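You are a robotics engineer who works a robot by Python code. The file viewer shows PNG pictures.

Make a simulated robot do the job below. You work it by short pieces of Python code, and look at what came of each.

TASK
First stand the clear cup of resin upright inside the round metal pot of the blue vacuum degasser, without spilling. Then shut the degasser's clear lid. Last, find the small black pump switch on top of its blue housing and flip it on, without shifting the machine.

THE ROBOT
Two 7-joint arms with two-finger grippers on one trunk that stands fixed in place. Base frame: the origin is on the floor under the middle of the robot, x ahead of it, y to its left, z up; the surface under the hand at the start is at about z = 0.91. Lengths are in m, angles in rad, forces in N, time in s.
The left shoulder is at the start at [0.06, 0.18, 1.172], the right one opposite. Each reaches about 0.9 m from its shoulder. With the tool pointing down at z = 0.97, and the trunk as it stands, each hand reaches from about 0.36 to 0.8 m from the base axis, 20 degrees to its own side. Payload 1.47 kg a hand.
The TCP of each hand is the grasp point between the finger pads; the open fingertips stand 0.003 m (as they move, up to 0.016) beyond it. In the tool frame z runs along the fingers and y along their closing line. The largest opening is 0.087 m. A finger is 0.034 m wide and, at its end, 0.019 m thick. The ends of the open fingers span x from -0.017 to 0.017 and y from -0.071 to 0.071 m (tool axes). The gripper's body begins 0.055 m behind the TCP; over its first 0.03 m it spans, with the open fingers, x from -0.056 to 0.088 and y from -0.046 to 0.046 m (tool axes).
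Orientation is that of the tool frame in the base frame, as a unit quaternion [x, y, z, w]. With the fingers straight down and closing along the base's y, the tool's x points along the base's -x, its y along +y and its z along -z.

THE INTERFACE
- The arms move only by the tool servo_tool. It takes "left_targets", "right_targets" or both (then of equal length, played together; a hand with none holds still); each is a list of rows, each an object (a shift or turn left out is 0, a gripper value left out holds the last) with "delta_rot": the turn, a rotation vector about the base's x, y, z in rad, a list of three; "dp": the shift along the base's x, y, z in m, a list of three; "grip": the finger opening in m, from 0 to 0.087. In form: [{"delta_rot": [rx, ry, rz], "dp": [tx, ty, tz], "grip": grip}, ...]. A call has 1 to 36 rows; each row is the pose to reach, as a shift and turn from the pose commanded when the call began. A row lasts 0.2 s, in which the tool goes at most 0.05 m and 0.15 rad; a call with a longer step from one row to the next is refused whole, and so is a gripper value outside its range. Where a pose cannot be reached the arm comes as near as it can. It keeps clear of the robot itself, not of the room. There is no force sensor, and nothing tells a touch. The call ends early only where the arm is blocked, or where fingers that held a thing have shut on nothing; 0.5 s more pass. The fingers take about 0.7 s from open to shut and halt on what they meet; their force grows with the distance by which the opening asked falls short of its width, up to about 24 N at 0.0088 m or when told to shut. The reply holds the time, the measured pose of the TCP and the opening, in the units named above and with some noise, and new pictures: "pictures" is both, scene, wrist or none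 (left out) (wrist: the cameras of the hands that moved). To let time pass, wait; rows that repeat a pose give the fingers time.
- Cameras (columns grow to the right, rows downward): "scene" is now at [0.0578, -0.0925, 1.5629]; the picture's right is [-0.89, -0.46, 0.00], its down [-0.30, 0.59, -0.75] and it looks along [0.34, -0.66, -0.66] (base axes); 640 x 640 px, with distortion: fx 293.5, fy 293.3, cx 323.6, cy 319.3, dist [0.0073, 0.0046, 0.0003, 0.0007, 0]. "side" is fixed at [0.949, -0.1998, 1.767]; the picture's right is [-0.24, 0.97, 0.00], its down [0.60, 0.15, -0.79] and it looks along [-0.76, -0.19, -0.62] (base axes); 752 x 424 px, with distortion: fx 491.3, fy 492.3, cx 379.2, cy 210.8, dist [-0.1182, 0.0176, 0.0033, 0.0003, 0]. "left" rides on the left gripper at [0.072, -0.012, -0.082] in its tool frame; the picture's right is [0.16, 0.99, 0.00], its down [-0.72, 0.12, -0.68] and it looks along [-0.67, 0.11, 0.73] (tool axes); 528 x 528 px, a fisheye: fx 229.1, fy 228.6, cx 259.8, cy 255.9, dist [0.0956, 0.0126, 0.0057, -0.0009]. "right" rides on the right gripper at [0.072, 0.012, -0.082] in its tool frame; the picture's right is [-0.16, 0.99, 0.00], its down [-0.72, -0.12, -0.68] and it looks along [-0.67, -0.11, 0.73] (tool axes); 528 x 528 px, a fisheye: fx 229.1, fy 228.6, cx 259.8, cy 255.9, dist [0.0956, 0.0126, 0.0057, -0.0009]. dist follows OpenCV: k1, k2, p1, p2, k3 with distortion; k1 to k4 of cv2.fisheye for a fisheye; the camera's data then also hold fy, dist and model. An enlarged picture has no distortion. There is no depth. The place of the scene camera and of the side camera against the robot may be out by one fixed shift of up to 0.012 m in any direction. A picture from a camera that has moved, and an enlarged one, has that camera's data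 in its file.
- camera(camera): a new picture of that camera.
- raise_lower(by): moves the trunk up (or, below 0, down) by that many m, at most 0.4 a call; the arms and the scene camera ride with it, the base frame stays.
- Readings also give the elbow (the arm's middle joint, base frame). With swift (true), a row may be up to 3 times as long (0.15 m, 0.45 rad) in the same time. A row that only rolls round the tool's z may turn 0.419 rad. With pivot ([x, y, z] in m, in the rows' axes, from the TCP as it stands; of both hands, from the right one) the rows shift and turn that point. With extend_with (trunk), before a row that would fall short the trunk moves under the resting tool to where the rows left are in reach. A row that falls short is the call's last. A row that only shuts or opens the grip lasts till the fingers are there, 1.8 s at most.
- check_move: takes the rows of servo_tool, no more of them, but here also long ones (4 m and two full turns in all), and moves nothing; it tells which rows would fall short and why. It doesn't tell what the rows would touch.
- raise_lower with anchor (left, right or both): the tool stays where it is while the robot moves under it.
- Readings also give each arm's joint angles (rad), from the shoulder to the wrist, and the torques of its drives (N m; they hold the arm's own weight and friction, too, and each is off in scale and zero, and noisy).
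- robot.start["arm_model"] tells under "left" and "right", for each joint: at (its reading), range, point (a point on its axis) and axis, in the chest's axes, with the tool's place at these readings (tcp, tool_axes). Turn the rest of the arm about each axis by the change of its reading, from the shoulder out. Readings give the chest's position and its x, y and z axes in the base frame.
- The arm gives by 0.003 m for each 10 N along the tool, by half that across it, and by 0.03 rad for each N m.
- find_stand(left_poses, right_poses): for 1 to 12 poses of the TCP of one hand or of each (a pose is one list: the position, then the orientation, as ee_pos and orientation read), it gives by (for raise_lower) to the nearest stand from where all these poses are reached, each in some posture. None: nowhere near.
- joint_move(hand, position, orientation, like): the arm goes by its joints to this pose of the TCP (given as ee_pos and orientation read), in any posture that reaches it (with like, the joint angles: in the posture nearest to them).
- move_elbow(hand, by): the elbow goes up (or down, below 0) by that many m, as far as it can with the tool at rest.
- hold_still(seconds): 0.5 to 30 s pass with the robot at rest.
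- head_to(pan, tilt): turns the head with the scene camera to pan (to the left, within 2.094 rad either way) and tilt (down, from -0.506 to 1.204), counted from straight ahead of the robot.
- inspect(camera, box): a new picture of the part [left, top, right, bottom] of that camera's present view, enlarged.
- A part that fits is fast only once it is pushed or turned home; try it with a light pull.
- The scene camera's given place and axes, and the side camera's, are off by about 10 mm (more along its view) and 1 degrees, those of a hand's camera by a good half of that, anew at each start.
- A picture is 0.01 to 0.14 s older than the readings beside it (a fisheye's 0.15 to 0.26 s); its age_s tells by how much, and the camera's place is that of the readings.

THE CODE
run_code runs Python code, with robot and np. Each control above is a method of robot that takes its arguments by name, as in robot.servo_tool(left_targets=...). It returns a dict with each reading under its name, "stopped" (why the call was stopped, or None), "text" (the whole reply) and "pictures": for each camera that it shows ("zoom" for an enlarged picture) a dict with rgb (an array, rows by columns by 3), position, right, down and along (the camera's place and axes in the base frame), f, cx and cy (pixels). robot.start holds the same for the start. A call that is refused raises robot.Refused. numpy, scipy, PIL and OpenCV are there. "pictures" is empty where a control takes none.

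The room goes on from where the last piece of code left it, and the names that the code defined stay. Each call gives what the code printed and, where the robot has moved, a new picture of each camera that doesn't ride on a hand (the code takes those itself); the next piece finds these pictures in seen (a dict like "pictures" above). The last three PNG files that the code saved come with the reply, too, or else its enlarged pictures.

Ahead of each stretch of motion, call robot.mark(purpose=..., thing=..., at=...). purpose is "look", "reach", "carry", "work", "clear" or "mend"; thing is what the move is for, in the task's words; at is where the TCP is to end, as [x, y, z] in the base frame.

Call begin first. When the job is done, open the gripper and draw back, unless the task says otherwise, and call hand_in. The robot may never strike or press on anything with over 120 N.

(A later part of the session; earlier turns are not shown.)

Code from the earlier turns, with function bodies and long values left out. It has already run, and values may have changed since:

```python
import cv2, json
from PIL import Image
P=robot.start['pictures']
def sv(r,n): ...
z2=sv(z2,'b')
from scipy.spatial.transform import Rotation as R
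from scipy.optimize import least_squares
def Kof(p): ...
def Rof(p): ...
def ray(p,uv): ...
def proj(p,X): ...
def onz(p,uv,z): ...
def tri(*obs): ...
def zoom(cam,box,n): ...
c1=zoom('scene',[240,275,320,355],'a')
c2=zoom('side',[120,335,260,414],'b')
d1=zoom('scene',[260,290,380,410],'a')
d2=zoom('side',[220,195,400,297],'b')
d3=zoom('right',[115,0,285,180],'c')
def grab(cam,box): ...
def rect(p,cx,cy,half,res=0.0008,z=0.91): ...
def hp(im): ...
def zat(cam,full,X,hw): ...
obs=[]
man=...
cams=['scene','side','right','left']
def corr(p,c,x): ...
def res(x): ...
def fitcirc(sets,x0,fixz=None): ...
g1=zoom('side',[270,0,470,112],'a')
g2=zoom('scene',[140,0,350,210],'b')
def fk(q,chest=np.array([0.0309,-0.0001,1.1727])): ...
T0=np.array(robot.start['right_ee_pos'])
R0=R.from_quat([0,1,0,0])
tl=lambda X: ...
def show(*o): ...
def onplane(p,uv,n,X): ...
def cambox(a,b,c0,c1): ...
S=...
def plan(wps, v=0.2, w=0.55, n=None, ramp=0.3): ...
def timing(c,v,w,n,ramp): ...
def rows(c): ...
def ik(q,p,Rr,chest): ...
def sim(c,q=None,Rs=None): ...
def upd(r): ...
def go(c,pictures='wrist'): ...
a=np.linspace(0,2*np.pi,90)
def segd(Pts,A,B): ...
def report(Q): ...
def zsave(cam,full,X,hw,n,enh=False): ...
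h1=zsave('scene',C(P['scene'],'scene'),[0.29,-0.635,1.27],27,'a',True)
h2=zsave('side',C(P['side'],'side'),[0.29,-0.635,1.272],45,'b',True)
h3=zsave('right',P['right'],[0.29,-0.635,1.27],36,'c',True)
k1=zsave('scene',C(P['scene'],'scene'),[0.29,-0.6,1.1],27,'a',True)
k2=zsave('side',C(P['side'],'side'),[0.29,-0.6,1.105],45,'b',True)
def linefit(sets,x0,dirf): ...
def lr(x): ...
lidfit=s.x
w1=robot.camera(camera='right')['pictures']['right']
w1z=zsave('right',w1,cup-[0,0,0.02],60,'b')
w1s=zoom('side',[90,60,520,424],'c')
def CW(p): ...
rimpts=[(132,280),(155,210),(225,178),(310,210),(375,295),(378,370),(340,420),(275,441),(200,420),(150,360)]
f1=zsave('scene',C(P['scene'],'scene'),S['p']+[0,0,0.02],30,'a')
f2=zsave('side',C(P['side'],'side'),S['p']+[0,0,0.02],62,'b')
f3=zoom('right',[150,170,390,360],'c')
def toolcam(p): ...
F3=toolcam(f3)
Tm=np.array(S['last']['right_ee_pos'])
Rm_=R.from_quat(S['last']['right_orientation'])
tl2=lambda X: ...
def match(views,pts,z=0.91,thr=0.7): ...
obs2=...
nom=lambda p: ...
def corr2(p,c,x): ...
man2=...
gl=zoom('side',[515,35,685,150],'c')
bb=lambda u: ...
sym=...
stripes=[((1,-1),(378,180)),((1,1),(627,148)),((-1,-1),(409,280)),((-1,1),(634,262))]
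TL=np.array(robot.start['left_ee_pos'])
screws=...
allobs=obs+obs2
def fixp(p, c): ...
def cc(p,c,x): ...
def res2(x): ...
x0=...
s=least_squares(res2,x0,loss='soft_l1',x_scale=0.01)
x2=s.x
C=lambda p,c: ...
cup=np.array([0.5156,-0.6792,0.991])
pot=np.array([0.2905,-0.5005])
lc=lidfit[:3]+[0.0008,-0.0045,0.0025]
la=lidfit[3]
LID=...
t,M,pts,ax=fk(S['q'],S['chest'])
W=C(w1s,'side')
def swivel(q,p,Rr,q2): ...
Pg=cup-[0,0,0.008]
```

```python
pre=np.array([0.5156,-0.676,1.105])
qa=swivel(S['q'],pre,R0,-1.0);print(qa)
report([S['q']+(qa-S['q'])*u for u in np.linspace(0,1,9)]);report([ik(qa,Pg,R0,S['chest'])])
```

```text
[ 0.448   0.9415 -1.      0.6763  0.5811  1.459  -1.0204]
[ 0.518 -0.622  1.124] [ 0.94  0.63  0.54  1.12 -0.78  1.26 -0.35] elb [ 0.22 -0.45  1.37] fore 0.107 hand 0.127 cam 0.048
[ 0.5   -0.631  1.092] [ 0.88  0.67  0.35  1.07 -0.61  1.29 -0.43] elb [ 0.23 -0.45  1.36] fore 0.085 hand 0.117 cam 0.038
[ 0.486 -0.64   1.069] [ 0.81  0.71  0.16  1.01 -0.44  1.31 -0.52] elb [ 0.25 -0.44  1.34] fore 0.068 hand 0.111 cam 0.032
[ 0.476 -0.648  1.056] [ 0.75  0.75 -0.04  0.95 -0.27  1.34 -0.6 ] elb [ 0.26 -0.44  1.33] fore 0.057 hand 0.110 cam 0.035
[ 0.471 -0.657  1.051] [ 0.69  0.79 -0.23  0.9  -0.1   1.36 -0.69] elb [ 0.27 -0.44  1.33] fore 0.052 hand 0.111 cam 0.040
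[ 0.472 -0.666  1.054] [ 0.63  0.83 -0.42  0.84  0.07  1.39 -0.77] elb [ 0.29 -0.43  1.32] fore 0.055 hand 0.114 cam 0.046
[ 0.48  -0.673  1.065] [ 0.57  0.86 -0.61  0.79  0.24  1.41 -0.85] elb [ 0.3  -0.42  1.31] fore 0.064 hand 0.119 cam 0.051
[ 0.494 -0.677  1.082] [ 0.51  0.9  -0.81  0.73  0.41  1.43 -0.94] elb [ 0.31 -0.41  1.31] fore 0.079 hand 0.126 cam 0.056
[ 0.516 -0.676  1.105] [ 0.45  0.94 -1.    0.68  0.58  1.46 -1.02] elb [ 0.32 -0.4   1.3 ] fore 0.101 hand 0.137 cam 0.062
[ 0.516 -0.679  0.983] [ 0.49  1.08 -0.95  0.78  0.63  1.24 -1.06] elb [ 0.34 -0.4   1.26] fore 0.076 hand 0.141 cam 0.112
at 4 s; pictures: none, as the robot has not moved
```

```python
for q2 in(0.3,0,-0.2,-0.4): print(q2,fk(swivel(S['q'],S['p'],S['R'],q2),S['chest'])[2][3])
robot.mark(purpose='reach',thing='clear cup of resin',at=Pg.tolist())
r=robot.move_elbow(hand='right',by=0.04);upd(r);print(r['text'])
report([S['q']+(qa-S['q'])*u for u in np.linspace(0,1,7)])
```

```text
0.3 [ 0.2305 -0.4286  1.3802]
0 [ 0.2466 -0.4072  1.3905]
-0.2 [ 0.2583 -0.3928  1.3947]
-0.4 [ 0.271  -0.378   1.3966]
time_s: 5.2
left_ee_pos: [0.3184, -0.045, 1.4759]
left_orientation: [0.0, 1.0, 0.0, 0.0]
left_opening: 0.0866
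left_joint angles: [-0.972, 0.248, 0.005, 1.302, -0.204, 1.88, 0.941]
left_joint torques: [-3.03, -6.15, 0.79, -8.03, 0.09, 0.04, -0.01]
left_elbow: [0.1318, 0.2, 1.531]
right_ee_pos: [0.5182, -0.6232, 1.1227]
right_orientation: [0.0, 0.997, -0.075, 0.002]
right_opening: 0.0296
right_joint angles: [0.639, 0.585, 0.0, 1.121, -0.431, 1.154, -0.518]
right_joint torques: [-5.38, -23.35, 3.56, -6.93, -0.23, 0.11, 0.09]
right_elbow: [0.2434, -0.4056, 1.3884]
trunk travel left (down, up): [-0.171, 0.059]
chest position: [0.0293, -0.0004, 1.1727]
chest axes: [[1.0, 0.0, 0.0001], [0.0, 1.0, 0.0], [-0.0001, 0.0, 1.0]]
head pan, tilt: [-1.093, 0.726]
[ 0.518 -0.622  1.124] [ 0.64  0.58  0.    1.12 -0.43  1.15 -0.52] elb [ 0.25 -0.41  1.39] fore 0.127 hand 0.127 cam 0.048
[ 0.502 -0.64   1.104] [ 0.61  0.64 -0.17  1.05 -0.26  1.2  -0.6 ] elb [ 0.26 -0.41  1.37] fore 0.105 hand 0.116 cam 0.036
[ 0.491 -0.654  1.092] [ 0.58  0.7  -0.33  0.97 -0.09  1.26 -0.69] elb [ 0.27 -0.41  1.36] fore 0.090 hand 0.111 cam 0.031
[ 0.486 -0.666  1.088] [ 0.54  0.76 -0.5   0.9   0.08  1.31 -0.77] elb [ 0.29 -0.41  1.34] fore 0.082 hand 0.112 cam 0.036
[ 0.489 -0.674  1.089] [ 0.51  0.82 -0.67  0.82  0.24  1.36 -0.85] elb [ 0.3  -0.41  1.33] fore 0.082 hand 0.118 cam 0.045
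[ 0.499 -0.678  1.095] [ 0.48  0.88 -0.83  0.75  0.41  1.41 -0.94] elb [ 0.31 -0.4   1.32] fore 0.088 hand 0.125 cam 0.053
[ 0.516 -0.676  1.105] [ 0.45  0.94 -1.    0.68  0.58  1.46 -1.02] elb [ 0.32 -0.4   1.3 ] fore 0.101 hand 0.137 cam 0.062
at 5 s; pictures: scene, side
```

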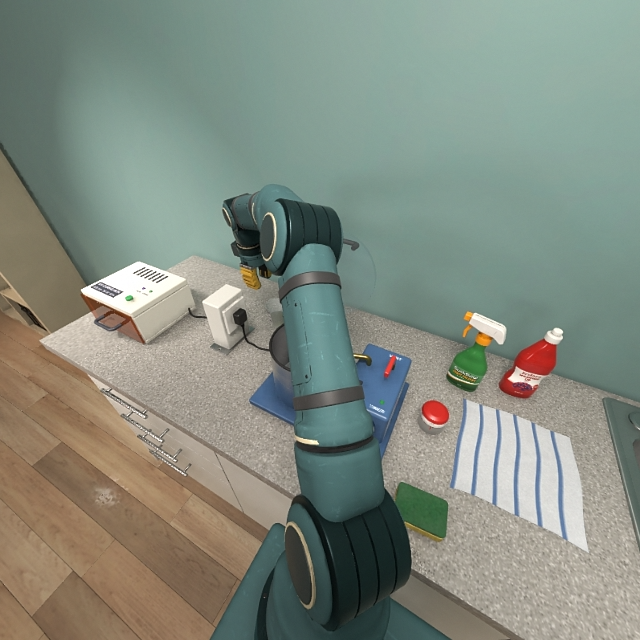

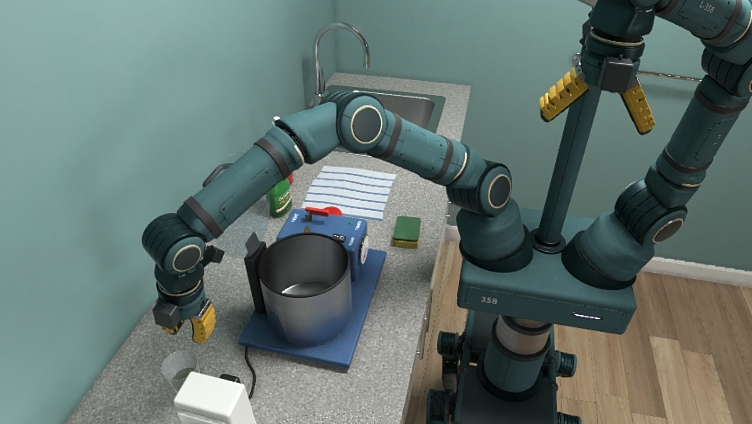

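```python
def clr(q):
    t,M,pts,ax=fk(q,S['chest']);cam=t+M@[0.081,0.013,-0.093]
    return segd(LID,pts[4],pts[5]),np.linalg.norm(LID-cam,axis=1).min(),t[2]
for pre in([0.525,-0.676,1.085],[0.53,-0.67,1.08],[0.53,-0.676,1.065],[0.52,-0.678,1.06]):
    qa=swivel(S['q'],np.array(pre),R0,-1.0)
    print(pre,qa,np.min([clr(S['q']+(qa-S['q'])*u) for u in np.linspace(0,1,21)],0),clr(ik(qa,Pg,R0,S['chest'])))
```

```text
[0.525, -0.676, 1.085] [ 0.4665  0.9866 -1.      0.6375  0.606   1.4507 -1.0053] [0.0774 0.0337 1.0772] (np.float64(0.0763004023501498), np.float64(0.11245169575796778), np.float64(0.9829999996665778))
[0.53, -0.67, 1.08] [ 0.4485  0.9897 -1.      0.6592  0.6037  1.4337 -0.9993] [0.0802 0.0354 1.0733] (np.float64(0.07625900057889524), np.float64(0.11245170250947234), np.float64(0.982999999876425))
[0.53, -0.676, 1.065] [ 0.4764  1.0205 -1.      0.6287  0.6239  1.4279 -1.0015] [0.0741 0.0359 1.0635] (np.float64(0.07662887069171394), np.float64(0.11244873527934099), np.float64(0.9829987080709103))
[0.52, -0.678, 1.06] [ 0.4593  0.9992 -1.      0.704   0.6158  1.3872 -1.0338] [0.0726 0.0353 1.0576] (np.float64(0.07648097603197158), np.float64(0.11245105925809884), np.float64(0.9829998254553227))
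at 5 s; pictures: none, as the robot has not moved
```

```python
pre=np.array([0.53,-0.67,1.08]);qa=swivel(S['q'],pre,R0,-1.0)
robot.mark(purpose='reach',thing='clear cup of resin',at=Pg.tolist())
r=robot.joint_move(hand='right',position=pre.tolist(),orientation=[0,1,0,0],like=qa.tolist());upd(r);print(r['text'])
S['p']=pre;S['R']=R0
report([S['q'],ik(S['q'],Pg,R0,S['chest'])])
w2=robot.camera(camera='right')['pictures']['right'];Image.fromarray(w2['rgb']).save('a.png')
```

```text
time_s: 7.6
left_ee_pos: [0.3184, -0.0453, 1.4761]
left_orientation: [0.0, 1.0, 0.0, 0.0]
left_opening: 0.0866
left_joint angles: [-0.972, 0.248, 0.005, 1.299, -0.204, 1.881, 0.941]
left_joint torques: [-3.07, -5.79, 0.92, -7.66, 0.01, -0.01, 0.0]
left_elbow: [0.1329, 0.2007, 1.5304]
right_ee_pos: [0.53, -0.6704, 1.081]
right_orientation: [-0.001, 1.0, 0.002, -0.001]
right_opening: 0.0296
right_joint angles: [0.466, 0.977, -0.941, 0.648, 0.553, 1.433, -0.983]
right_joint torques: [-6.83, -26.26, -1.9, -6.14, -0.07, 0.04, 0.06]
right_elbow: [0.3267, -0.4009, 1.2858]
trunk travel left (down, up): [-0.171, 0.059]
chest position: [0.0298, 0.0004, 1.1713]
chest axes: [[1.0, 0.0, 0.0001], [0.0, 1.0, 0.0001], [-0.0001, -0.0001, 1.0]]
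head pan, tilt: [-1.093, 0.726]
[ 0.53 -0.67  1.08] [ 0.47  0.98 -0.94  0.65  0.55  1.43 -0.98] elb [ 0.33 -0.4   1.29] fore 0.101 hand 0.148 cam 0.074
[ 0.516 -0.679  0.983] [ 0.5   1.06 -0.91  0.78  0.59  1.24 -1.05] elb [ 0.33 -0.41  1.26] fore 0.074 hand 0.141 cam 0.112
at 8 s; pictures: scene, side, a.png
```

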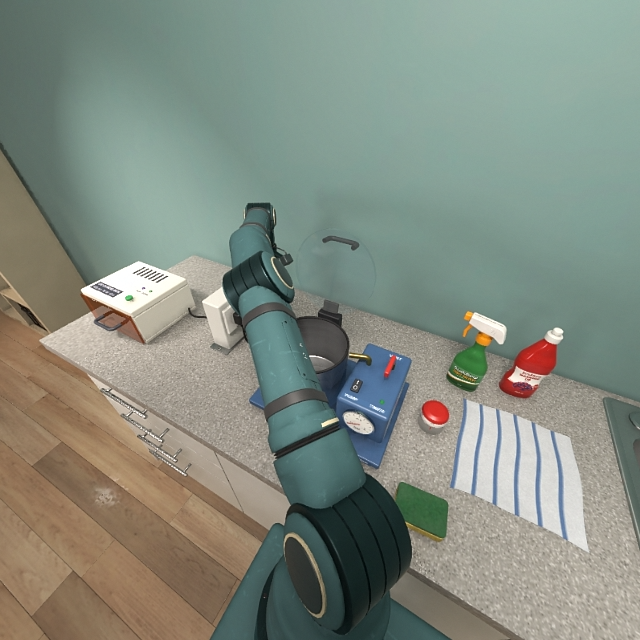

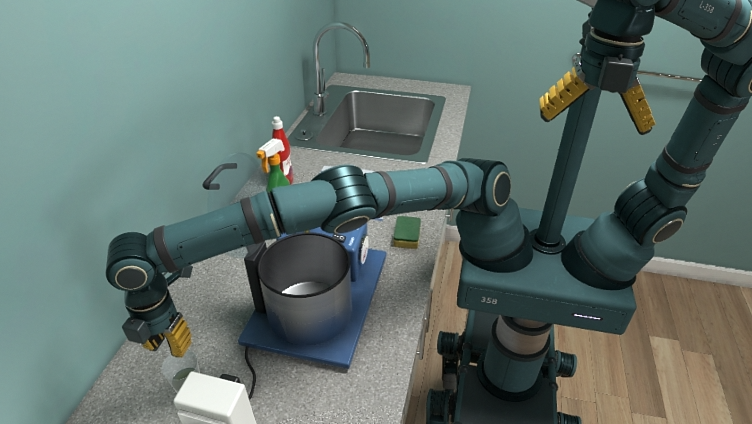

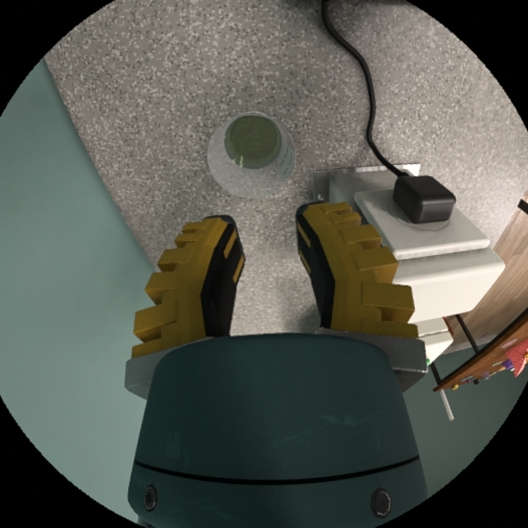

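```python
c=plan([(np.array([0.5165,-0.6785,1.05]),R0,0.078),(np.array([cup[0],cup[1],1.012]),R0,0.078)],v=0.08)
r=go(c)
report([S['q'],ik(S['q'],Pg,R0,S['chest'])])
w3=robot.camera(camera='right')['pictures']['right']
w3z=zoom('right',[110,80,440,410],'a')
def circ(c,r): return np.array(c)+np.c_[r*np.cos(a),r*np.sin(a),0*a]
def over(p,cam,curves,n):
    im=p['rgb'].copy()
    for X in curves:
        for u in proj(C(p,cam),X).reshape(-1,2): cv2.circle(im,(int(round(u[0])),int(round(u[1]))),1,(255,0,0),-1)
    Image.fromarray(im).save(n+'.png')
over(w3z,'right',[circ(cup,0.0334)[::3],circ([cup[0],cup[1],0.911],0.0235)[::3]],'a')
f4=zsave('side',C(P['side'],'side'),S['p']+[0,0,0.0],80,'b')
```

```text
stopped None t 9.2 pos [0.5161, -0.6784, 1.0116] err [ 0.0005  0.0008 -0.0004] rot err [0.006 0.002 0.   ] open 0.0768 
 q [0.489, 1.019, -0.901, 0.768, 0.559, 1.281, -1.038] tau [-6.7, -25.95, -2.44, -5.94, 0.03, 0.01, 0.04] elbow [0.3322, -0.4058, 1.2722] chest [0.0299, 0.0005, 1.1713]
[ 0.515 -0.678  1.011] [ 0.49  1.02 -0.9   0.77  0.56  1.28 -1.04] elb [ 0.33 -0.4   1.27] fore 0.076 hand 0.138 cam 0.096
[ 0.516 -0.679  0.983] [ 0.5   1.06 -0.89  0.78  0.57  1.23 -1.05] elb [ 0.33 -0.41  1.26] fore 0.074 hand 0.141 cam 0.112
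at 9 s; pictures: scene, side, a.png, b.png
```

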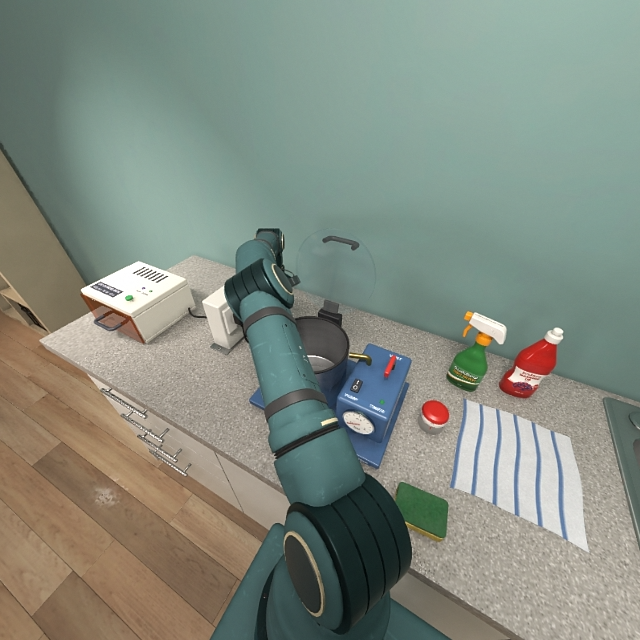

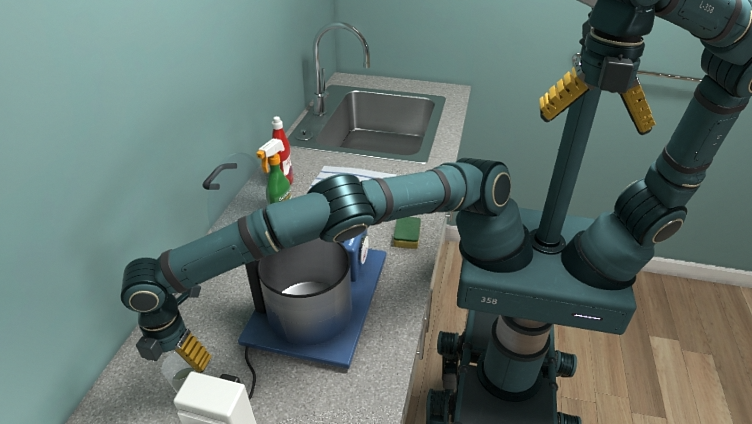

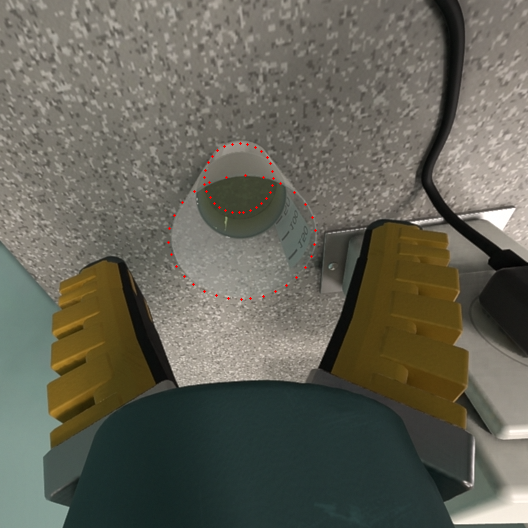

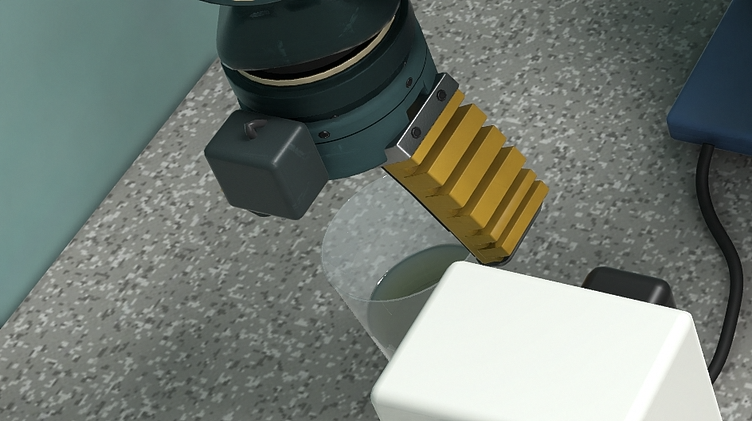

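```python
Pg=np.array([cup[0],cup[1]-0.0005,0.985])
c=plan([(Pg,R0,0.073)],v=0.06)
def hold(c,grips): return np.vstack([c]+[np.r_[c[-1,:6],g] for g in grips])
c=hold(c,[0.067,0.061,0.055])
r=go(c)
w4z=zoom('right',[130,110,410,390],'a')
f4=zsave('side',C(P['side'],'side'),S['p']+[0,0,0.02],62,'b')
```

```text
stopped None t 11.6 pos [0.5162, -0.6795, 0.9839] err [ 0.0006  0.0002 -0.0011] rot err [-0.004 -0.004  0.   ] open 0.0641 
 q [0.501, 1.051, -0.883, 0.784, 0.564, 1.223, -1.045] tau [-6.92, -26.6, -2.73, -6.48, 0.04, 0.11, 0.07] elbow [0.3325, -0.4053, 1.259] chest [0.03, 0.0004, 1.1713]
at 12 s; pictures: scene, side, a.png, b.png
```

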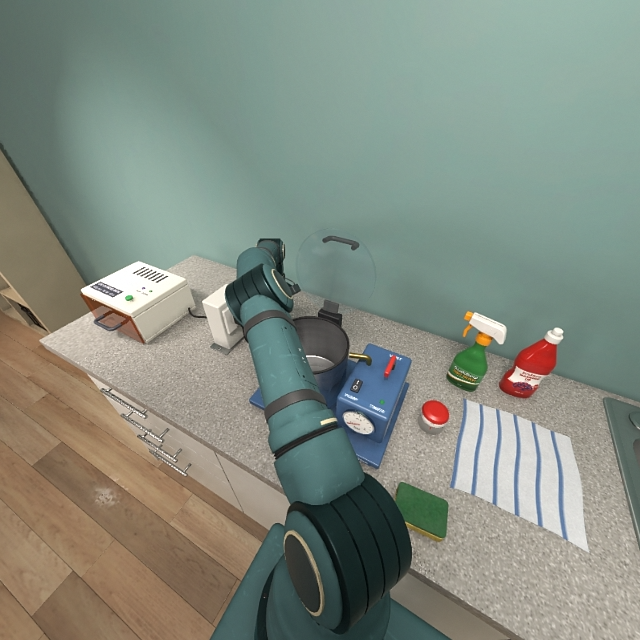

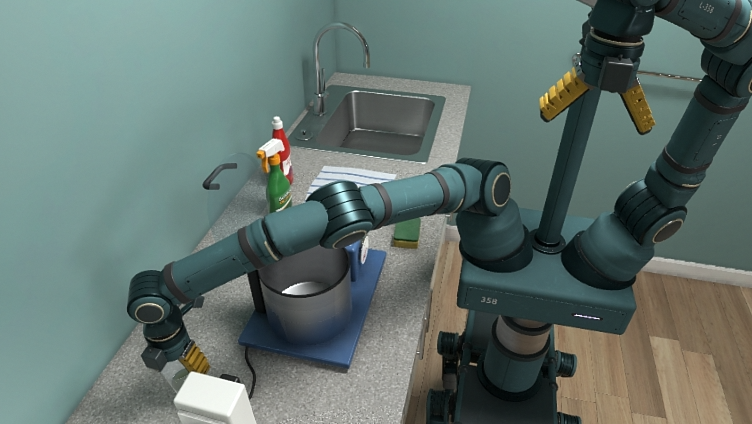

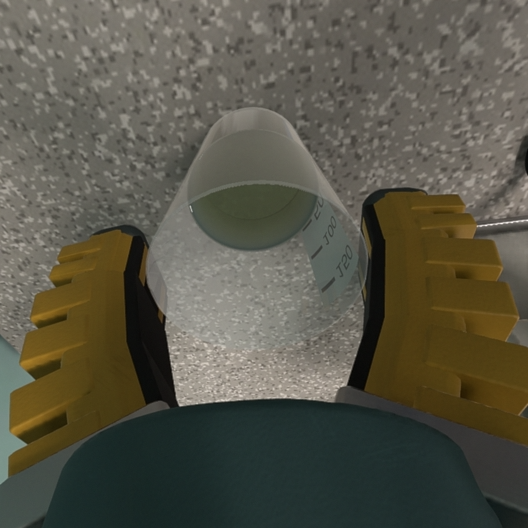

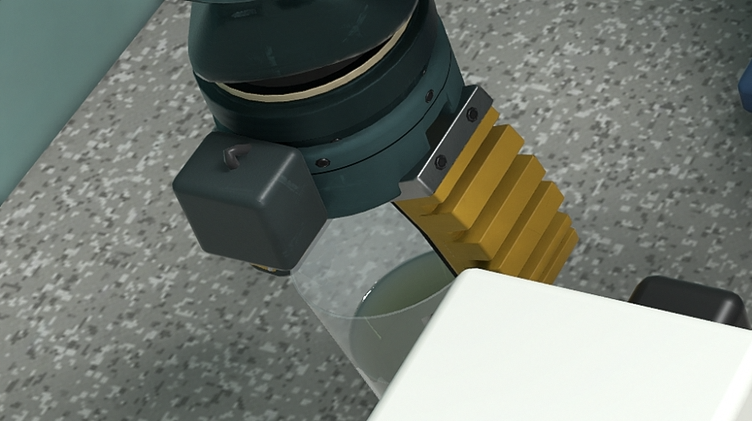

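```python
place=np.array([pot[0]+0.011,pot[1],1.018])
robot.mark(purpose='carry',thing='clear cup of resin',at=place.tolist())
r=go(plan([(Pg+[0,0,0.025],R0,0.055)],v=0.06))
w5z=zoom('right',[130,110,410,390],'a')
c=plan([(np.array([0.52,-0.675,1.19]),R0,0.055),(np.array([0.49,-0.50,1.215]),R0,0.055),(np.array([place[0]+0.02,place[1],1.215]),R0,0.055),(np.array([place[0],place[1],1.18]),R0,0.055)],v=0.15,ramp=0.22)
print(len(c));report(sim(c)[::2]);print(robot.check_move(right_targets=rows(c))['text'])
```

```text
stopped None t 12.5 pos [0.5149, -0.6793, 1.0098] err [-0.0007  0.0004 -0.0002] rot err [-0.004 -0.004  0.   ] open 0.0635 
 q [0.489, 1.014, -0.888, 0.778, 0.546, 1.262, -1.037] tau [-6.85, -25.45, -2.47, -6.66, -0.1, 0.16, 0.1] elbow [0.3311, -0.4074, 1.2735] chest [0.0298, 0.0005, 1.1714]
22
[ 0.516 -0.68   1.012] [ 0.49  1.02 -0.89  0.76  0.54  1.28 -1.03] elb [ 0.33 -0.41  1.27] fore 0.075 hand 0.138 cam 0.096
[ 0.516 -0.679  1.035] [ 0.48  0.99 -0.9   0.75  0.53  1.32 -1.03] elb [ 0.33 -0.4   1.28] fore 0.080 hand 0.138 cam 0.085
[ 0.517 -0.673  1.086] [ 0.45  0.93 -0.92  0.73  0.51  1.4  -1.01] elb [ 0.32 -0.4   1.3 ] fore 0.097 hand 0.136 cam 0.064
[ 0.516 -0.657  1.141] [ 0.39  0.85 -0.95  0.74  0.48  1.47 -0.99] elb [ 0.32 -0.39  1.33] fore 0.125 hand 0.130 cam 0.051
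[ 0.511 -0.625  1.187] [ 0.25  0.75 -0.99  0.86  0.42  1.48 -0.97] elb [ 0.31 -0.36  1.38] fore 0.161 hand 0.121 cam 0.056
[ 0.502 -0.573  1.205] [ 0.02  0.63 -1.06  1.12  0.33  1.38 -0.92] elb [ 0.29 -0.31  1.42] fore 0.187 hand 0.117 cam 0.082
[ 0.475 -0.524  1.212] [-0.22  0.5  -1.15  1.38  0.23  1.27 -0.86] elb [ 0.25 -0.28  1.47] fore 0.194 hand 0.120 cam 0.116
[ 0.424 -0.501  1.215] [-0.46  0.34 -1.28  1.61  0.08  1.18 -0.79] elb [ 0.19 -0.27  1.5 ] fore 0.184 hand 0.112 cam 0.136
[ 0.367 -0.5    1.213] [-0.78  0.13 -1.52  1.77 -0.15  1.14 -0.67] elb [ 0.12 -0.3   1.51] fore 0.166 hand 0.109 cam 0.139
[ 0.319 -0.5    1.198] [-1.09  0.23 -1.99  1.91 -0.01  1.06 -0.88] elb [ 0.12 -0.26  1.52] fore 0.151 hand 0.119 cam 0.136
[ 0.303 -0.5    1.182] [-1.1   0.24 -2.05  1.97  0.01  1.   -0.93] elb [ 0.12 -0.26  1.52] fore 0.142 hand 0.114 cam 0.132
every row is in reach
at 13 s; pictures: scene, side, a.png
```

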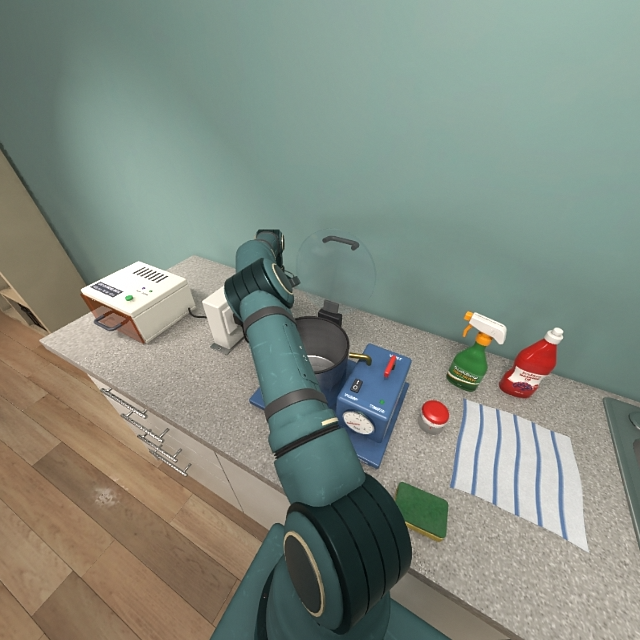

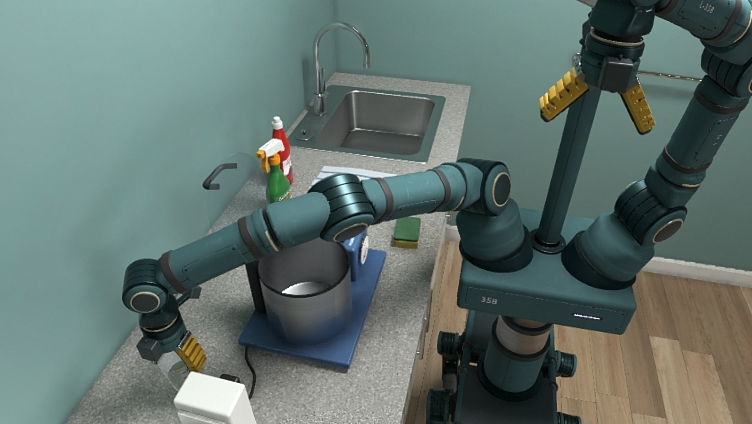

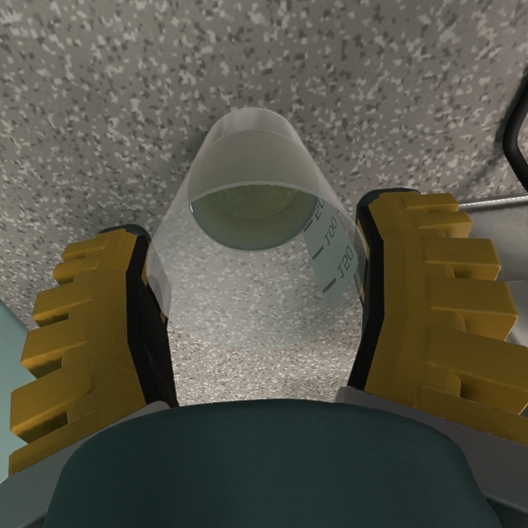

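```python
c=plan([(np.array([0.52,-0.675,1.165]),R0,0.055),(np.array([0.49,-0.51,1.187]),R0,0.055),(np.array([place[0]+0.02,place[1],1.187]),R0,0.055),(np.array([place[0],place[1],1.172]),R0,0.055)],v=0.12,ramp=0.22)
print(len(c));Q=sim(c);report(Q[::2]);print(np.abs(np.diff(Q,axis=0)).max(0))
q=Q[-1]
for z in np.linspace(1.17,1.018,8): q=ik(q,np.r_[place[:2],z],R0,S['chest'])
report([q])
print('with elbow up at the corner')
k=12
for q2 in(-0.8,-0.6,-0.4,-0.2):
    qq=swivel(Q[k],c[k,:3],R0,q2);print(fk(qq)[2][3]);report(sim(c[k:],qq)[-1:])
```

```text
25
[ 0.516 -0.68   1.012] [ 0.49  1.02 -0.89  0.76  0.54  1.28 -1.03] elb [ 0.33 -0.41  1.27] fore 0.075 hand 0.138 cam 0.096
[ 0.516 -0.679  1.027] [ 0.49  1.   -0.89  0.76  0.54  1.3  -1.03] elb [ 0.33 -0.4   1.28] fore 0.078 hand 0.138 cam 0.088
[ 0.517 -0.675  1.065] [ 0.46  0.95 -0.91  0.74  0.52  1.36 -1.02] elb [ 0.32 -0.4   1.3 ] fore 0.089 hand 0.137 cam 0.071
[ 0.516 -0.664  1.11 ] [ 0.41  0.89 -0.93  0.76  0.49  1.42 -1.  ] elb [ 0.32 -0.39  1.32] fore 0.110 hand 0.133 cam 0.054
[ 0.513 -0.641  1.15 ] [ 0.31  0.81 -0.97  0.84  0.45  1.44 -0.99] elb [ 0.31 -0.37  1.35] fore 0.137 hand 0.125 cam 0.046
[ 0.507 -0.603  1.174] [ 0.15  0.71 -1.02  1.03  0.39  1.38 -0.96] elb [ 0.3  -0.33  1.4 ] fore 0.162 hand 0.117 cam 0.053
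[ 0.495 -0.559  1.18 ] [-0.04  0.61 -1.08  1.25  0.32  1.29 -0.92] elb [ 0.28 -0.3   1.43] fore 0.172 hand 0.115 cam 0.080
[ 0.466 -0.524  1.185] [-0.22  0.5  -1.16  1.46  0.24  1.19 -0.88] elb [ 0.25 -0.28  1.47] fore 0.172 hand 0.113 cam 0.109
[ 0.423 -0.507  1.187] [-0.39  0.38 -1.26  1.64  0.13  1.12 -0.84] elb [ 0.21 -0.27  1.49] fore 0.163 hand 0.104 cam 0.129
[ 0.377 -0.504  1.187] [-0.58  0.24 -1.4   1.78 -0.01  1.07 -0.79] elb [ 0.16 -0.28  1.51] fore 0.151 hand 0.100 cam 0.139
[ 0.333 -0.501  1.183] [-1.02  0.14 -1.84  1.9  -0.13  1.03 -0.75] elb [ 0.11 -0.29  1.52] fore 0.143 hand 0.107 cam 0.137
[ 0.307 -0.501  1.175] [-1.1   0.21 -2.01  1.97 -0.04  0.99 -0.88] elb [ 0.12 -0.27  1.52] fore 0.139 hand 0.110 cam 0.133
[ 0.301 -0.5    1.172] [-1.11  0.21 -2.04  1.99 -0.03  0.97 -0.9 ] elb [ 0.12 -0.27  1.52] fore 0.138 hand 0.108 cam 0.131
[0.273  0.0894 0.2946 0.111  0.1048 0.0473 0.0883]
[ 0.301 -0.5    1.018] [-1.33 -0.36 -2.04  2.14 -0.88  0.77 -0.15] elb [ 0.06 -0.43  1.43] fore 0.132 hand 0.091 cam 0.109
with elbow up at the corner
[ 0.261  -0.3263  1.4419]
[ 0.301 -0.5    1.172] [-0.25 -0.14 -0.93  1.99 -0.45  1.06 -0.5 ] elb [ 0.04 -0.34  1.5 ] fore 0.138 hand 0.108 cam 0.131
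[ 0.2466 -0.3421  1.4431]
[ 0.302 -0.5    1.172] [ 0.02 -0.11 -0.69  1.99 -0.39  1.03 -0.56] elb [ 0.05 -0.33  1.51] fore 0.138 hand 0.108 cam 0.131
[ 0.2343 -0.3567  1.4421]
[ 0.302 -0.5    1.172] [ 0.25 -0.09 -0.48  1.99 -0.35  1.02 -0.59] elb [ 0.05 -0.32  1.51] fore 0.138 hand 0.108 cam 0.131
[ 0.2236 -0.3704  1.4395]
[ 0.302 -0.5    1.172] [ 0.47 -0.09 -0.29  1.99 -0.33  1.02 -0.61] elb [ 0.06 -0.32  1.51] fore 0.138 hand 0.108 cam 0.131
at 13 s; pictures: none, as the robot has not moved
```

```python
ch0=S['chest'].copy();p0=S['p'].copy()
S['chest']=ch0+[0,0,0.055];S['p']=p0+[0,0,0.055]
c=plan([(np.array([0.52,-0.675,1.175]),R0,0.055),(np.array([0.49,-0.51,1.195]),R0,0.055),(np.array([place[0]+0.02,place[1],1.195]),R0,0.055),(np.array([place[0],place[1],1.175]),R0,0.055)],v=0.13,ramp=0.22)
print(len(c));Q=sim(c);report(Q[::2]);print(np.abs(np.diff(Q,axis=0)).max(0))
q=Q[-1]
for z in np.linspace(1.17,1.018,8): q=ik(q,np.r_[place[:2],z],R0,S['chest'])
report([q]);print('up and to the handle')
def line(q,pa,pb,ra,rb,n=20):
    o=[]
    for u in np.linspace(0,1,n):
        q=ik(q,np.array(pa)*(1-u)+np.array(pb)*u,R.from_rotvec(np.array(ra)*(1-u)+np.array(rb)*u)*R0,S['chest']);o.append(q)
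    return np.array(o)
for q_ in(q,swivel(q,np.r_[place[:2],1.018],R0,0.0)):
    A=line(q_,place,[0.29,-0.52,1.34],[0,0,0],[0,0,0]);B=line(A[-1],[0.29,-0.52,1.34],[0.29,-0.68,1.32],[0,0,0],[0.3,0,0]);report(A[::5]);report(B[::6]);print()
S['chest']=ch0;S['p']=p0
```

```text
21
[ 0.516 -0.68   1.067] [ 0.49  1.02 -0.89  0.76  0.54  1.28 -1.03] elb [ 0.33 -0.41  1.33] fore 0.093 hand 0.138 cam 0.073
[ 0.516 -0.678  1.089] [ 0.48  0.99 -0.9   0.76  0.53  1.31 -1.03] elb [ 0.33 -0.4   1.34] fore 0.103 hand 0.138 cam 0.066
[ 0.516 -0.665  1.134] [ 0.42  0.92 -0.92  0.8   0.51  1.35 -1.02] elb [ 0.32 -0.39  1.37] fore 0.128 hand 0.133 cam 0.054
[ 0.512 -0.633  1.171] [ 0.28  0.81 -0.97  0.96  0.46  1.33 -1.01] elb [ 0.32 -0.36  1.41] fore 0.158 hand 0.122 cam 0.051
[ 0.504 -0.586  1.186] [ 0.09  0.71 -1.02  1.2   0.4   1.24 -0.98] elb [ 0.31 -0.32  1.46] fore 0.175 hand 0.116 cam 0.066
[ 0.483 -0.541  1.191] [-0.09  0.61 -1.09  1.43  0.33  1.14 -0.94] elb [ 0.28 -0.29  1.49] fore 0.178 hand 0.115 cam 0.097
[ 0.443 -0.512  1.194] [-0.26  0.49 -1.18  1.64  0.25  1.04 -0.91] elb [ 0.25 -0.27  1.53] fore 0.173 hand 0.108 cam 0.122
[ 0.393 -0.505  1.195] [-0.39  0.37 -1.29  1.81  0.15  0.96 -0.9 ] elb [ 0.2  -0.27  1.55] fore 0.159 hand 0.101 cam 0.136
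[ 0.343 -0.502  1.191] [-0.56  0.25 -1.46  1.94  0.02  0.9  -0.87] elb [ 0.16 -0.28  1.56] fore 0.148 hand 0.108 cam 0.138
[ 0.309 -0.501  1.18 ] [-0.73  0.17 -1.65  2.04 -0.06  0.84 -0.85] elb [ 0.13 -0.29  1.57] fore 0.141 hand 0.112 cam 0.133
[ 0.302 -0.5    1.175] [-0.75  0.17 -1.67  2.06 -0.07  0.82 -0.86] elb [ 0.13 -0.29  1.57] fore 0.139 hand 0.110 cam 0.132
[0.1062 0.0635 0.1093 0.1171 0.0678 0.0517 0.0197]
[ 0.302 -0.5    1.018] [ 0.17  0.46 -0.87  2.14  0.35  0.42 -1.24] elb [ 0.23 -0.34  1.5 ] fore 0.132 hand 0.091 cam 0.109
up and to the handle
[ 0.302 -0.5    1.018] [ 0.17  0.46 -0.87  2.14  0.35  0.42 -1.24] elb [ 0.23 -0.34  1.5 ] fore 0.132 hand 0.091 cam 0.109
[ 0.298 -0.506  1.103] [-0.17  0.29 -1.18  2.11  0.11  0.63 -1.04] elb [ 0.18 -0.31  1.55] fore 0.122 hand 0.086 cam 0.114
[ 0.295 -0.511  1.187] [-0.96  0.09 -1.86  2.03 -0.17  0.87 -0.79] elb [ 0.1  -0.31  1.57] fore 0.136 hand 0.110 cam 0.122
[ 0.292 -0.516  1.272] [-1.1   0.28 -2.13  1.88  0.06  1.11 -1.02] elb [ 0.13 -0.25  1.58] fore 0.190 hand 0.111 cam 0.142
[ 0.29 -0.52  1.34] [-1.14  0.33 -2.22  1.73  0.1   1.31 -1.07] elb [ 0.13 -0.23  1.58] fore 0.247 hand 0.111 cam 0.182
[ 0.29  -0.571  1.334] [-1.04  0.05 -1.98  1.53 -0.11  1.42 -0.93] elb [ 0.09 -0.32  1.56] fore 0.219 hand 0.061 cam 0.145
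[ 0.29  -0.621  1.327] [-1.26 -0.29 -1.95  1.29 -0.39  1.63 -0.76] elb [ 0.06 -0.41  1.51] fore 0.209 hand 0.019 cam 0.127
[ 0.29  -0.672  1.321] [-1.5  -0.51 -2.04  0.96 -0.53  1.85 -0.77] elb [ 0.08 -0.47  1.45] fore 0.198 hand 0.036 cam 0.131

[ 0.302 -0.5    1.018] [ 0.9   0.32  0.    2.14 -0.51  0.45 -0.47] elb [ 0.15 -0.41  1.5 ] fore 0.132 hand 0.091 cam 0.109
[ 0.298 -0.506  1.103] [ 0.93  0.13  0.07  2.11 -0.38  0.66 -0.59] elb [ 0.11 -0.36  1.54] fore 0.122 hand 0.086 cam 0.114
[ 0.295 -0.511  1.187] [ 0.92 -0.02  0.09  2.03 -0.3   0.9  -0.68] elb [ 0.08 -0.32  1.56] fore 0.136 hand 0.110 cam 0.122
[ 0.292 -0.516  1.272] [ 0.91 -0.12  0.11  1.88 -0.25  1.14 -0.72] elb [ 0.06 -0.3   1.57] fore 0.190 hand 0.111 cam 0.142
[ 0.29 -0.52  1.34] [ 0.89 -0.16  0.12  1.73 -0.24  1.33 -0.75] elb [ 0.05 -0.29  1.58] fore 0.247 hand 0.111 cam 0.182
[ 0.29  -0.571  1.334] [ 0.94 -0.02  0.05  1.53 -0.16  1.43 -0.88] elb [ 0.08 -0.33  1.56] fore 0.219 hand 0.061 cam 0.145
[ 0.29  -0.621  1.327] [ 0.99  0.15  0.    1.29 -0.09  1.57 -0.99] elb [ 0.11 -0.37  1.53] fore 0.209 hand 0.019 cam 0.127
[ 0.29  -0.672  1.321] [ 1.06  0.35 -0.02  0.96 -0.03  1.77 -1.08] elb [ 0.14 -0.42  1.49] fore 0.205 hand 0.036 cam 0.131
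at 13 s; pictures: none, as the robot has not moved
```

```python
for A_,B_,q2 in(([0.51,-0.56,1.21],[0.3015,-0.495,1.21],-0.2),([0.47,-0.51,1.205],[0.3015,-0.495,1.205],-0.2),([0.47,-0.51,1.205],[0.3015,-0.495,1.205],-0.5),([0.40,-0.50,1.2],[0.3015,-0.5,1.195],-0.4),([0.33,-0.5,1.215],[0.3015,-0.5,1.185],-0.3)):
    q=line(S['q'],S['p'],A_,[0,0,0],[0,0,0],40)[-1];qb=swivel(np.array([0.9,0,0,2,-0.3,1,-0.7]),np.array(B_),R0,q2);print(q,qb)
    for u in np.linspace(0,1,7):
        t,M,pts,ax=fk(q+(qb-q)*u,S['chest']);print('  ',t,'tilt %.1f'%np.degrees(np.arccos(-M[2,2].clip(-1,1))))
```

```text
[-0.0134  0.6339 -1.0753  1.1188  0.3345  1.3939 -0.8973] [ 0.5078 -0.1345 -0.2     1.9335 -0.3222  1.1266 -0.6008]
   [ 0.51 -0.56  1.21] tilt 0.0
   [ 0.4617 -0.5706  1.1944] tilt 4.2
   [ 0.42   -0.5681  1.1857] tilt 7.0
   [ 0.3844 -0.5566  1.1843] tilt 8.1
   [ 0.3536 -0.5392  1.1891] tilt 7.4
   [ 0.3264 -0.5182  1.1985] tilt 4.7
   [ 0.3015 -0.495   1.21  ] tilt 0.0
[-0.2918  0.49   -1.1967  1.4531  0.2249  1.235  -0.8463] [ 0.513  -0.1296 -0.2     1.9429 -0.3222  1.1115 -0.6016]
   [ 0.47  -0.51   1.205] tilt 0.0
   [ 0.4348 -0.5179  1.1816] tilt 4.5
   [ 0.4028 -0.5192  1.1699] tilt 7.3
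   [ 0.3741 -0.5164  1.1685] tilt 8.3
   [ 0.3479 -0.5111  1.1754] tilt 7.4
   [ 0.3238 -0.5039  1.1883] tilt 4.6
   [ 0.3015 -0.495   1.205 ] tilt 0.0
[-0.2918  0.49   -1.1967  1.4531  0.2249  1.235  -0.8463] [ 0.172  -0.1469 -0.5     1.9429 -0.379   1.1298 -0.5459]
   [ 0.47  -0.51   1.205] tilt 0.0
   [ 0.4356 -0.5155  1.1912] tilt 3.3
   [ 0.4042 -0.5158  1.1837] tilt 5.5
   [ 0.3755 -0.5129  1.1821] tilt 6.3
   [ 0.3492 -0.5079  1.1856] tilt 5.6
   [ 0.3246 -0.5018  1.1936] tilt 3.5
   [ 0.3015 -0.495   1.205 ] tilt 0.0
[-0.5447  0.3112 -1.3875  1.7067  0.0701  1.1202 -0.8164] [ 0.3136 -0.1188 -0.4     1.948  -0.3483  1.092  -0.5875]
   [ 0.4 -0.5  1.2] tilt 0.0
   [ 0.3819 -0.5017  1.1793] tilt 3.4
   [ 0.3644 -0.502   1.168 ] tilt 5.4
   [ 0.3478 -0.5017  1.1652] tilt 6.1
   [ 0.3319 -0.5014  1.1696] tilt 5.4
   [ 0.3165 -0.501   1.18  ] tilt 3.3
   [ 0.3015 -0.5     1.195 ] tilt 0.0
[-1.0668  0.2432 -1.9598  1.8519  0.0028  1.111  -0.8734] [ 0.4362 -0.1026 -0.3     1.9653 -0.3308  1.0567 -0.606 ]
   [ 0.33  -0.5    1.215] tilt 0.0
   [ 0.3278 -0.4988  1.1816] tilt 4.3
   [ 0.3233 -0.4973  1.16  ] tilt 6.8
   [ 0.3179 -0.4967  1.1509] tilt 7.6
   [ 0.3123 -0.4974  1.1534] tilt 6.7
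   [ 0.3067 -0.4989  1.1657] tilt 4.1
   [ 0.3015 -0.5     1.185 ] tilt 0.0
at 13 s; pictures: none, as the robot has not moved
```

```python
robot.mark(purpose='carry',thing='clear cup of resin',at=place.tolist())
r=robot.raise_lower(by=0.055);upd(r);print(r['right_ee_pos'],r['right_opening'],r['stopped'],r['chest position'])
S['p']=p0+[0,0,0.055]
assert np.linalg.norm(S['p']-r['right_ee_pos'])<0.004 and r['right_opening']>0.06
c=plan([(np.array([0.521,-0.675,1.17]),R0,0.055),(np.array([0.495,-0.51,1.19]),R0,0.055),(np.array([place[0]+0.025,place[1],1.188]),R0,0.055),(np.array([place[0],place[1],1.165]),R0,0.055)],v=0.12,ramp=0.22)
print(len(c),c[-8:,:3]);print(robot.check_move(right_targets=rows(c))['text'])
r=go(c)
w6=robot.camera(camera='right')['pictures']['right']
over(w6,'right',[circ(np.r_[pot,1.0868],0.0893)[::2],circ(np.r_[pot,0.943],0.0857)[::3]],'a')
w6z=zoom('right',[130,110,410,390],'b')
```

```text
[0.516, -0.6802, 1.0632] 0.0635 None [0.0308, 0.0, 1.2273]
23 [[ 0.4022 -0.5048  1.1888]
 [ 0.3792 -0.5035  1.1877]
 [ 0.3564 -0.5024  1.1852]
 [ 0.3347 -0.5014  1.1809]
 [ 0.3176 -0.5008  1.1751]
 [ 0.3073 -0.5006  1.1695]
 [ 0.3028 -0.5005  1.1662]
 [ 0.3015 -0.5005  1.165 ]]
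every row is in reach
stopped None t 18.7 pos [0.3016, -0.5002, 1.1654] err [0.0001 0.0003 0.0004] rot err [ 0.    -0.002 -0.002] open 0.0635 
 q [-0.646, 0.234, -1.618, 2.072, 0.042, 0.792, -0.963] tau [-3.1, -0.17, 1.08, -5.64, -0.05, 0.05, -0.01] elbow [0.1472, -0.2817, 1.5672] chest [0.0304, 0.0001, 1.2271]
at 19 s; pictures: scene, side, a.png, b.png
```

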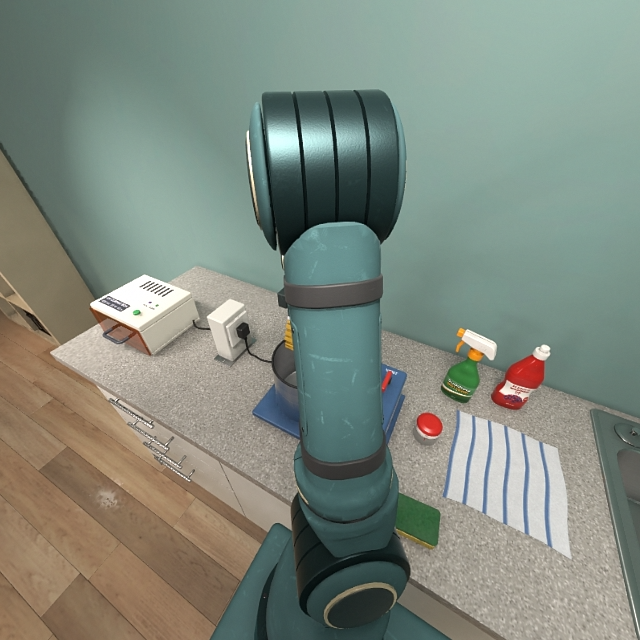

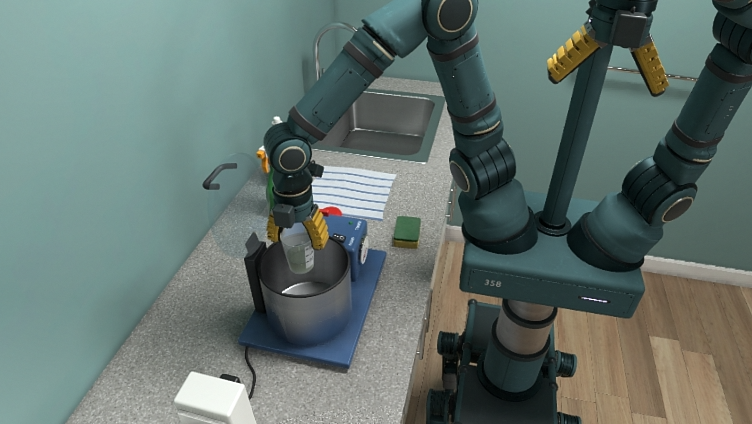

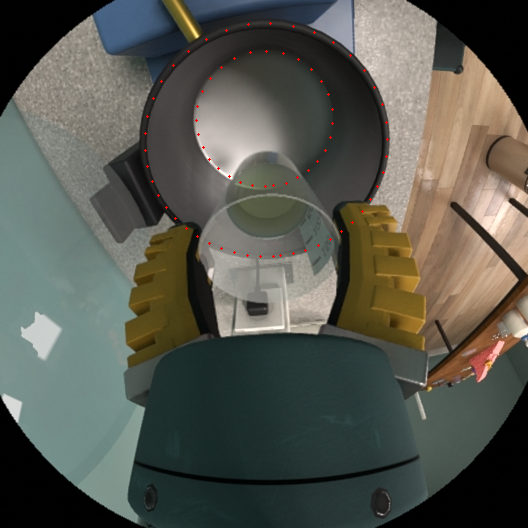

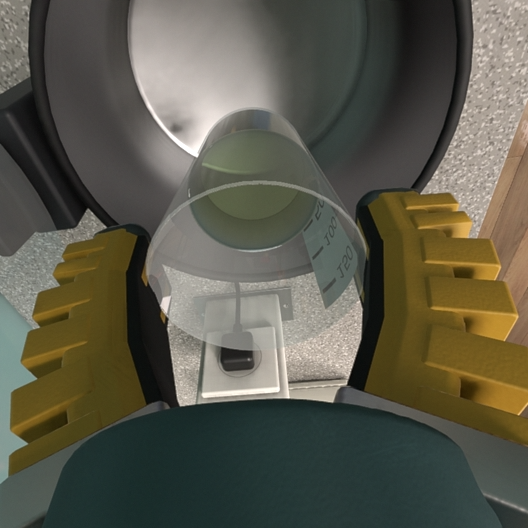

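```python
m1=zoom('right',[135,10,395,270],'a')
m2=zoom('side',[225,225,385,315],'b')
m3=zoom('right',[60,110,200,250],'c')
```

```text
at 19 s; pictures: a.png, b.png, c.png
```

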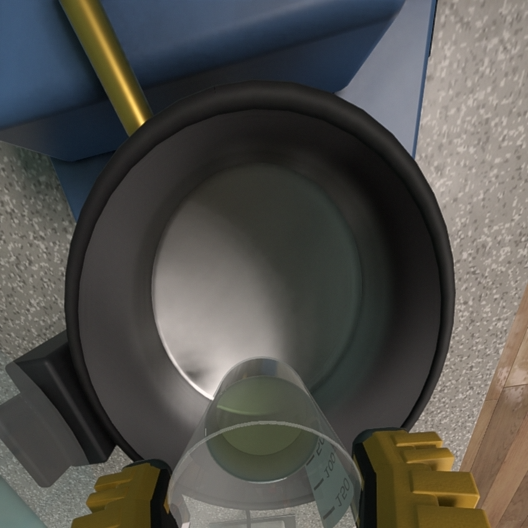

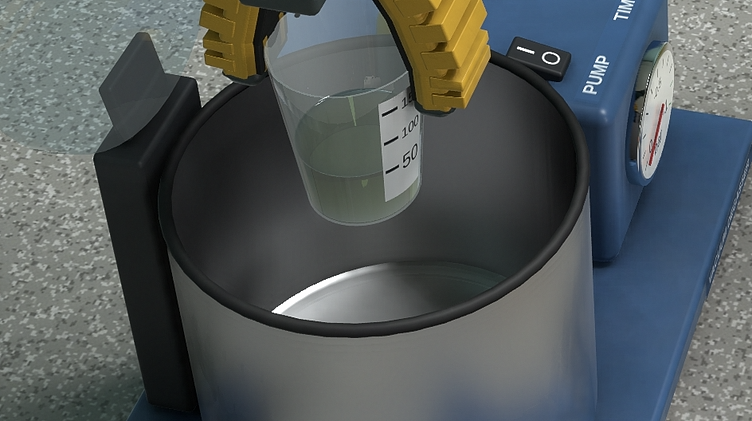

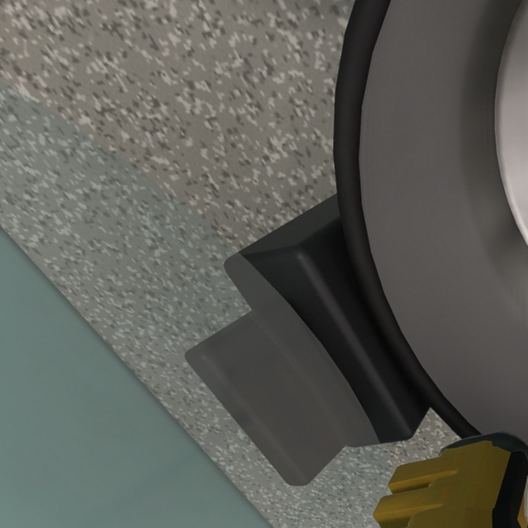

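```python
M1,M2=C(m1,'right'),C(m2,'side')
print('floor',fitcirc([(M1,[(151,290),(158,335),(180,372),(208,398),(163,235),(200,186),(255,164),(363,290),(345,360)]),(M2,[(273,310),(310,283),(360,266),(420,261),(480,268)]),(C(d1,'scene'),[(135,402),(190,364),(265,351),(340,362),(397,396)])],[0.29,-0.5,0.94,0.085]))
print('rim',fitcirc([(M1,[(72,310),(265,96),(447,290),(135,150),(390,155),(95,400),(425,395)]),(M2,[(166,205),(360,330),(582,170),(230,298),(510,285)])],[0.29,-0.5,1.08,0.085]))
print('cup bottom',fitcirc([(M1,[(222,382),(240,362),(262,357),(290,367),(303,385)]),(M2,[(312,206),(335,222),(365,225),(400,213),(418,193)])],[0.29,-0.5,1.09,0.025]))
print('base',tri((C(z2,'side'),(537,179)),(cc(d3,'right',x2),(372,97))), onplane(C(z2,'side'),(427,318),[1,0,0],np.array([0.2905+0.082,0,0])))
print('block',tri((C(m3,'right'),(299,252)),(C(k2,'side'),(467,178)),(C(k1,'scene'),(428,404))),tri((C(m3,'right'),(408,431)),(C(k2,'side'),(377,321)),(C(k1,'scene'),(197,324))))
```

```text
floor (array([ 0.2912, -0.5012,  0.944 ,  0.0877]), np.float64(0.0018975001721665413))
rim (array([ 0.2903, -0.5011,  1.0861,  0.089 ]), np.float64(0.0011906931329614262))
cup bottom (array([ 0.3021, -0.5014,  1.0906,  0.0235]), np.float64(0.00037981753448809025))
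base (array([ 0.0598, -0.3819,  0.9376]), [0.0003, 0.0003]) [ 0.3725 -0.4724  0.9307]
block (array([ 0.2632, -0.597 ,  1.0967]), [0.0006, 0.0001, 0.0006]) (array([ 0.3176, -0.5961,  1.0972]), [0.0005, 0.0003, 0.0004])
at 19 s; pictures: none, as the robot has not moved
```

```python
place=np.array([0.2985,-0.501,1.017])
robot.mark(purpose='carry',thing='clear cup of resin',at=place.tolist())
c=plan([(place,R0,0.055)],v=0.09,ramp=0.35)
print(len(c),robot.check_move(right_targets=rows(c))['text'])
r=go(c)
w7z=zoom('right',[130,110,410,390],'a')
m4=zoom('side',[215,190,415,303],'b')
w7=robot.camera(camera='right')['pictures']['right'];Image.fromarray(w7['rgb']).save('c.png')
```

```text
13 every row is in reach
stopped None t 21.6 pos [0.2993, -0.5019, 1.0165] err [ 0.0008 -0.0009 -0.0005] rot err [ 0.    -0.002  0.   ] open 0.0635 
 q [0.148, 0.478, -0.915, 2.147, 0.429, 0.422, -1.318] tau [-3.92, -13.56, -0.6, -3.58, 0.07, 0.03, -0.02] elbow [0.2427, -0.3414, 1.4996] chest [0.0303, 0.0001, 1.2278]
at 22 s; pictures: scene, side, a.png, b.png, c.png
```

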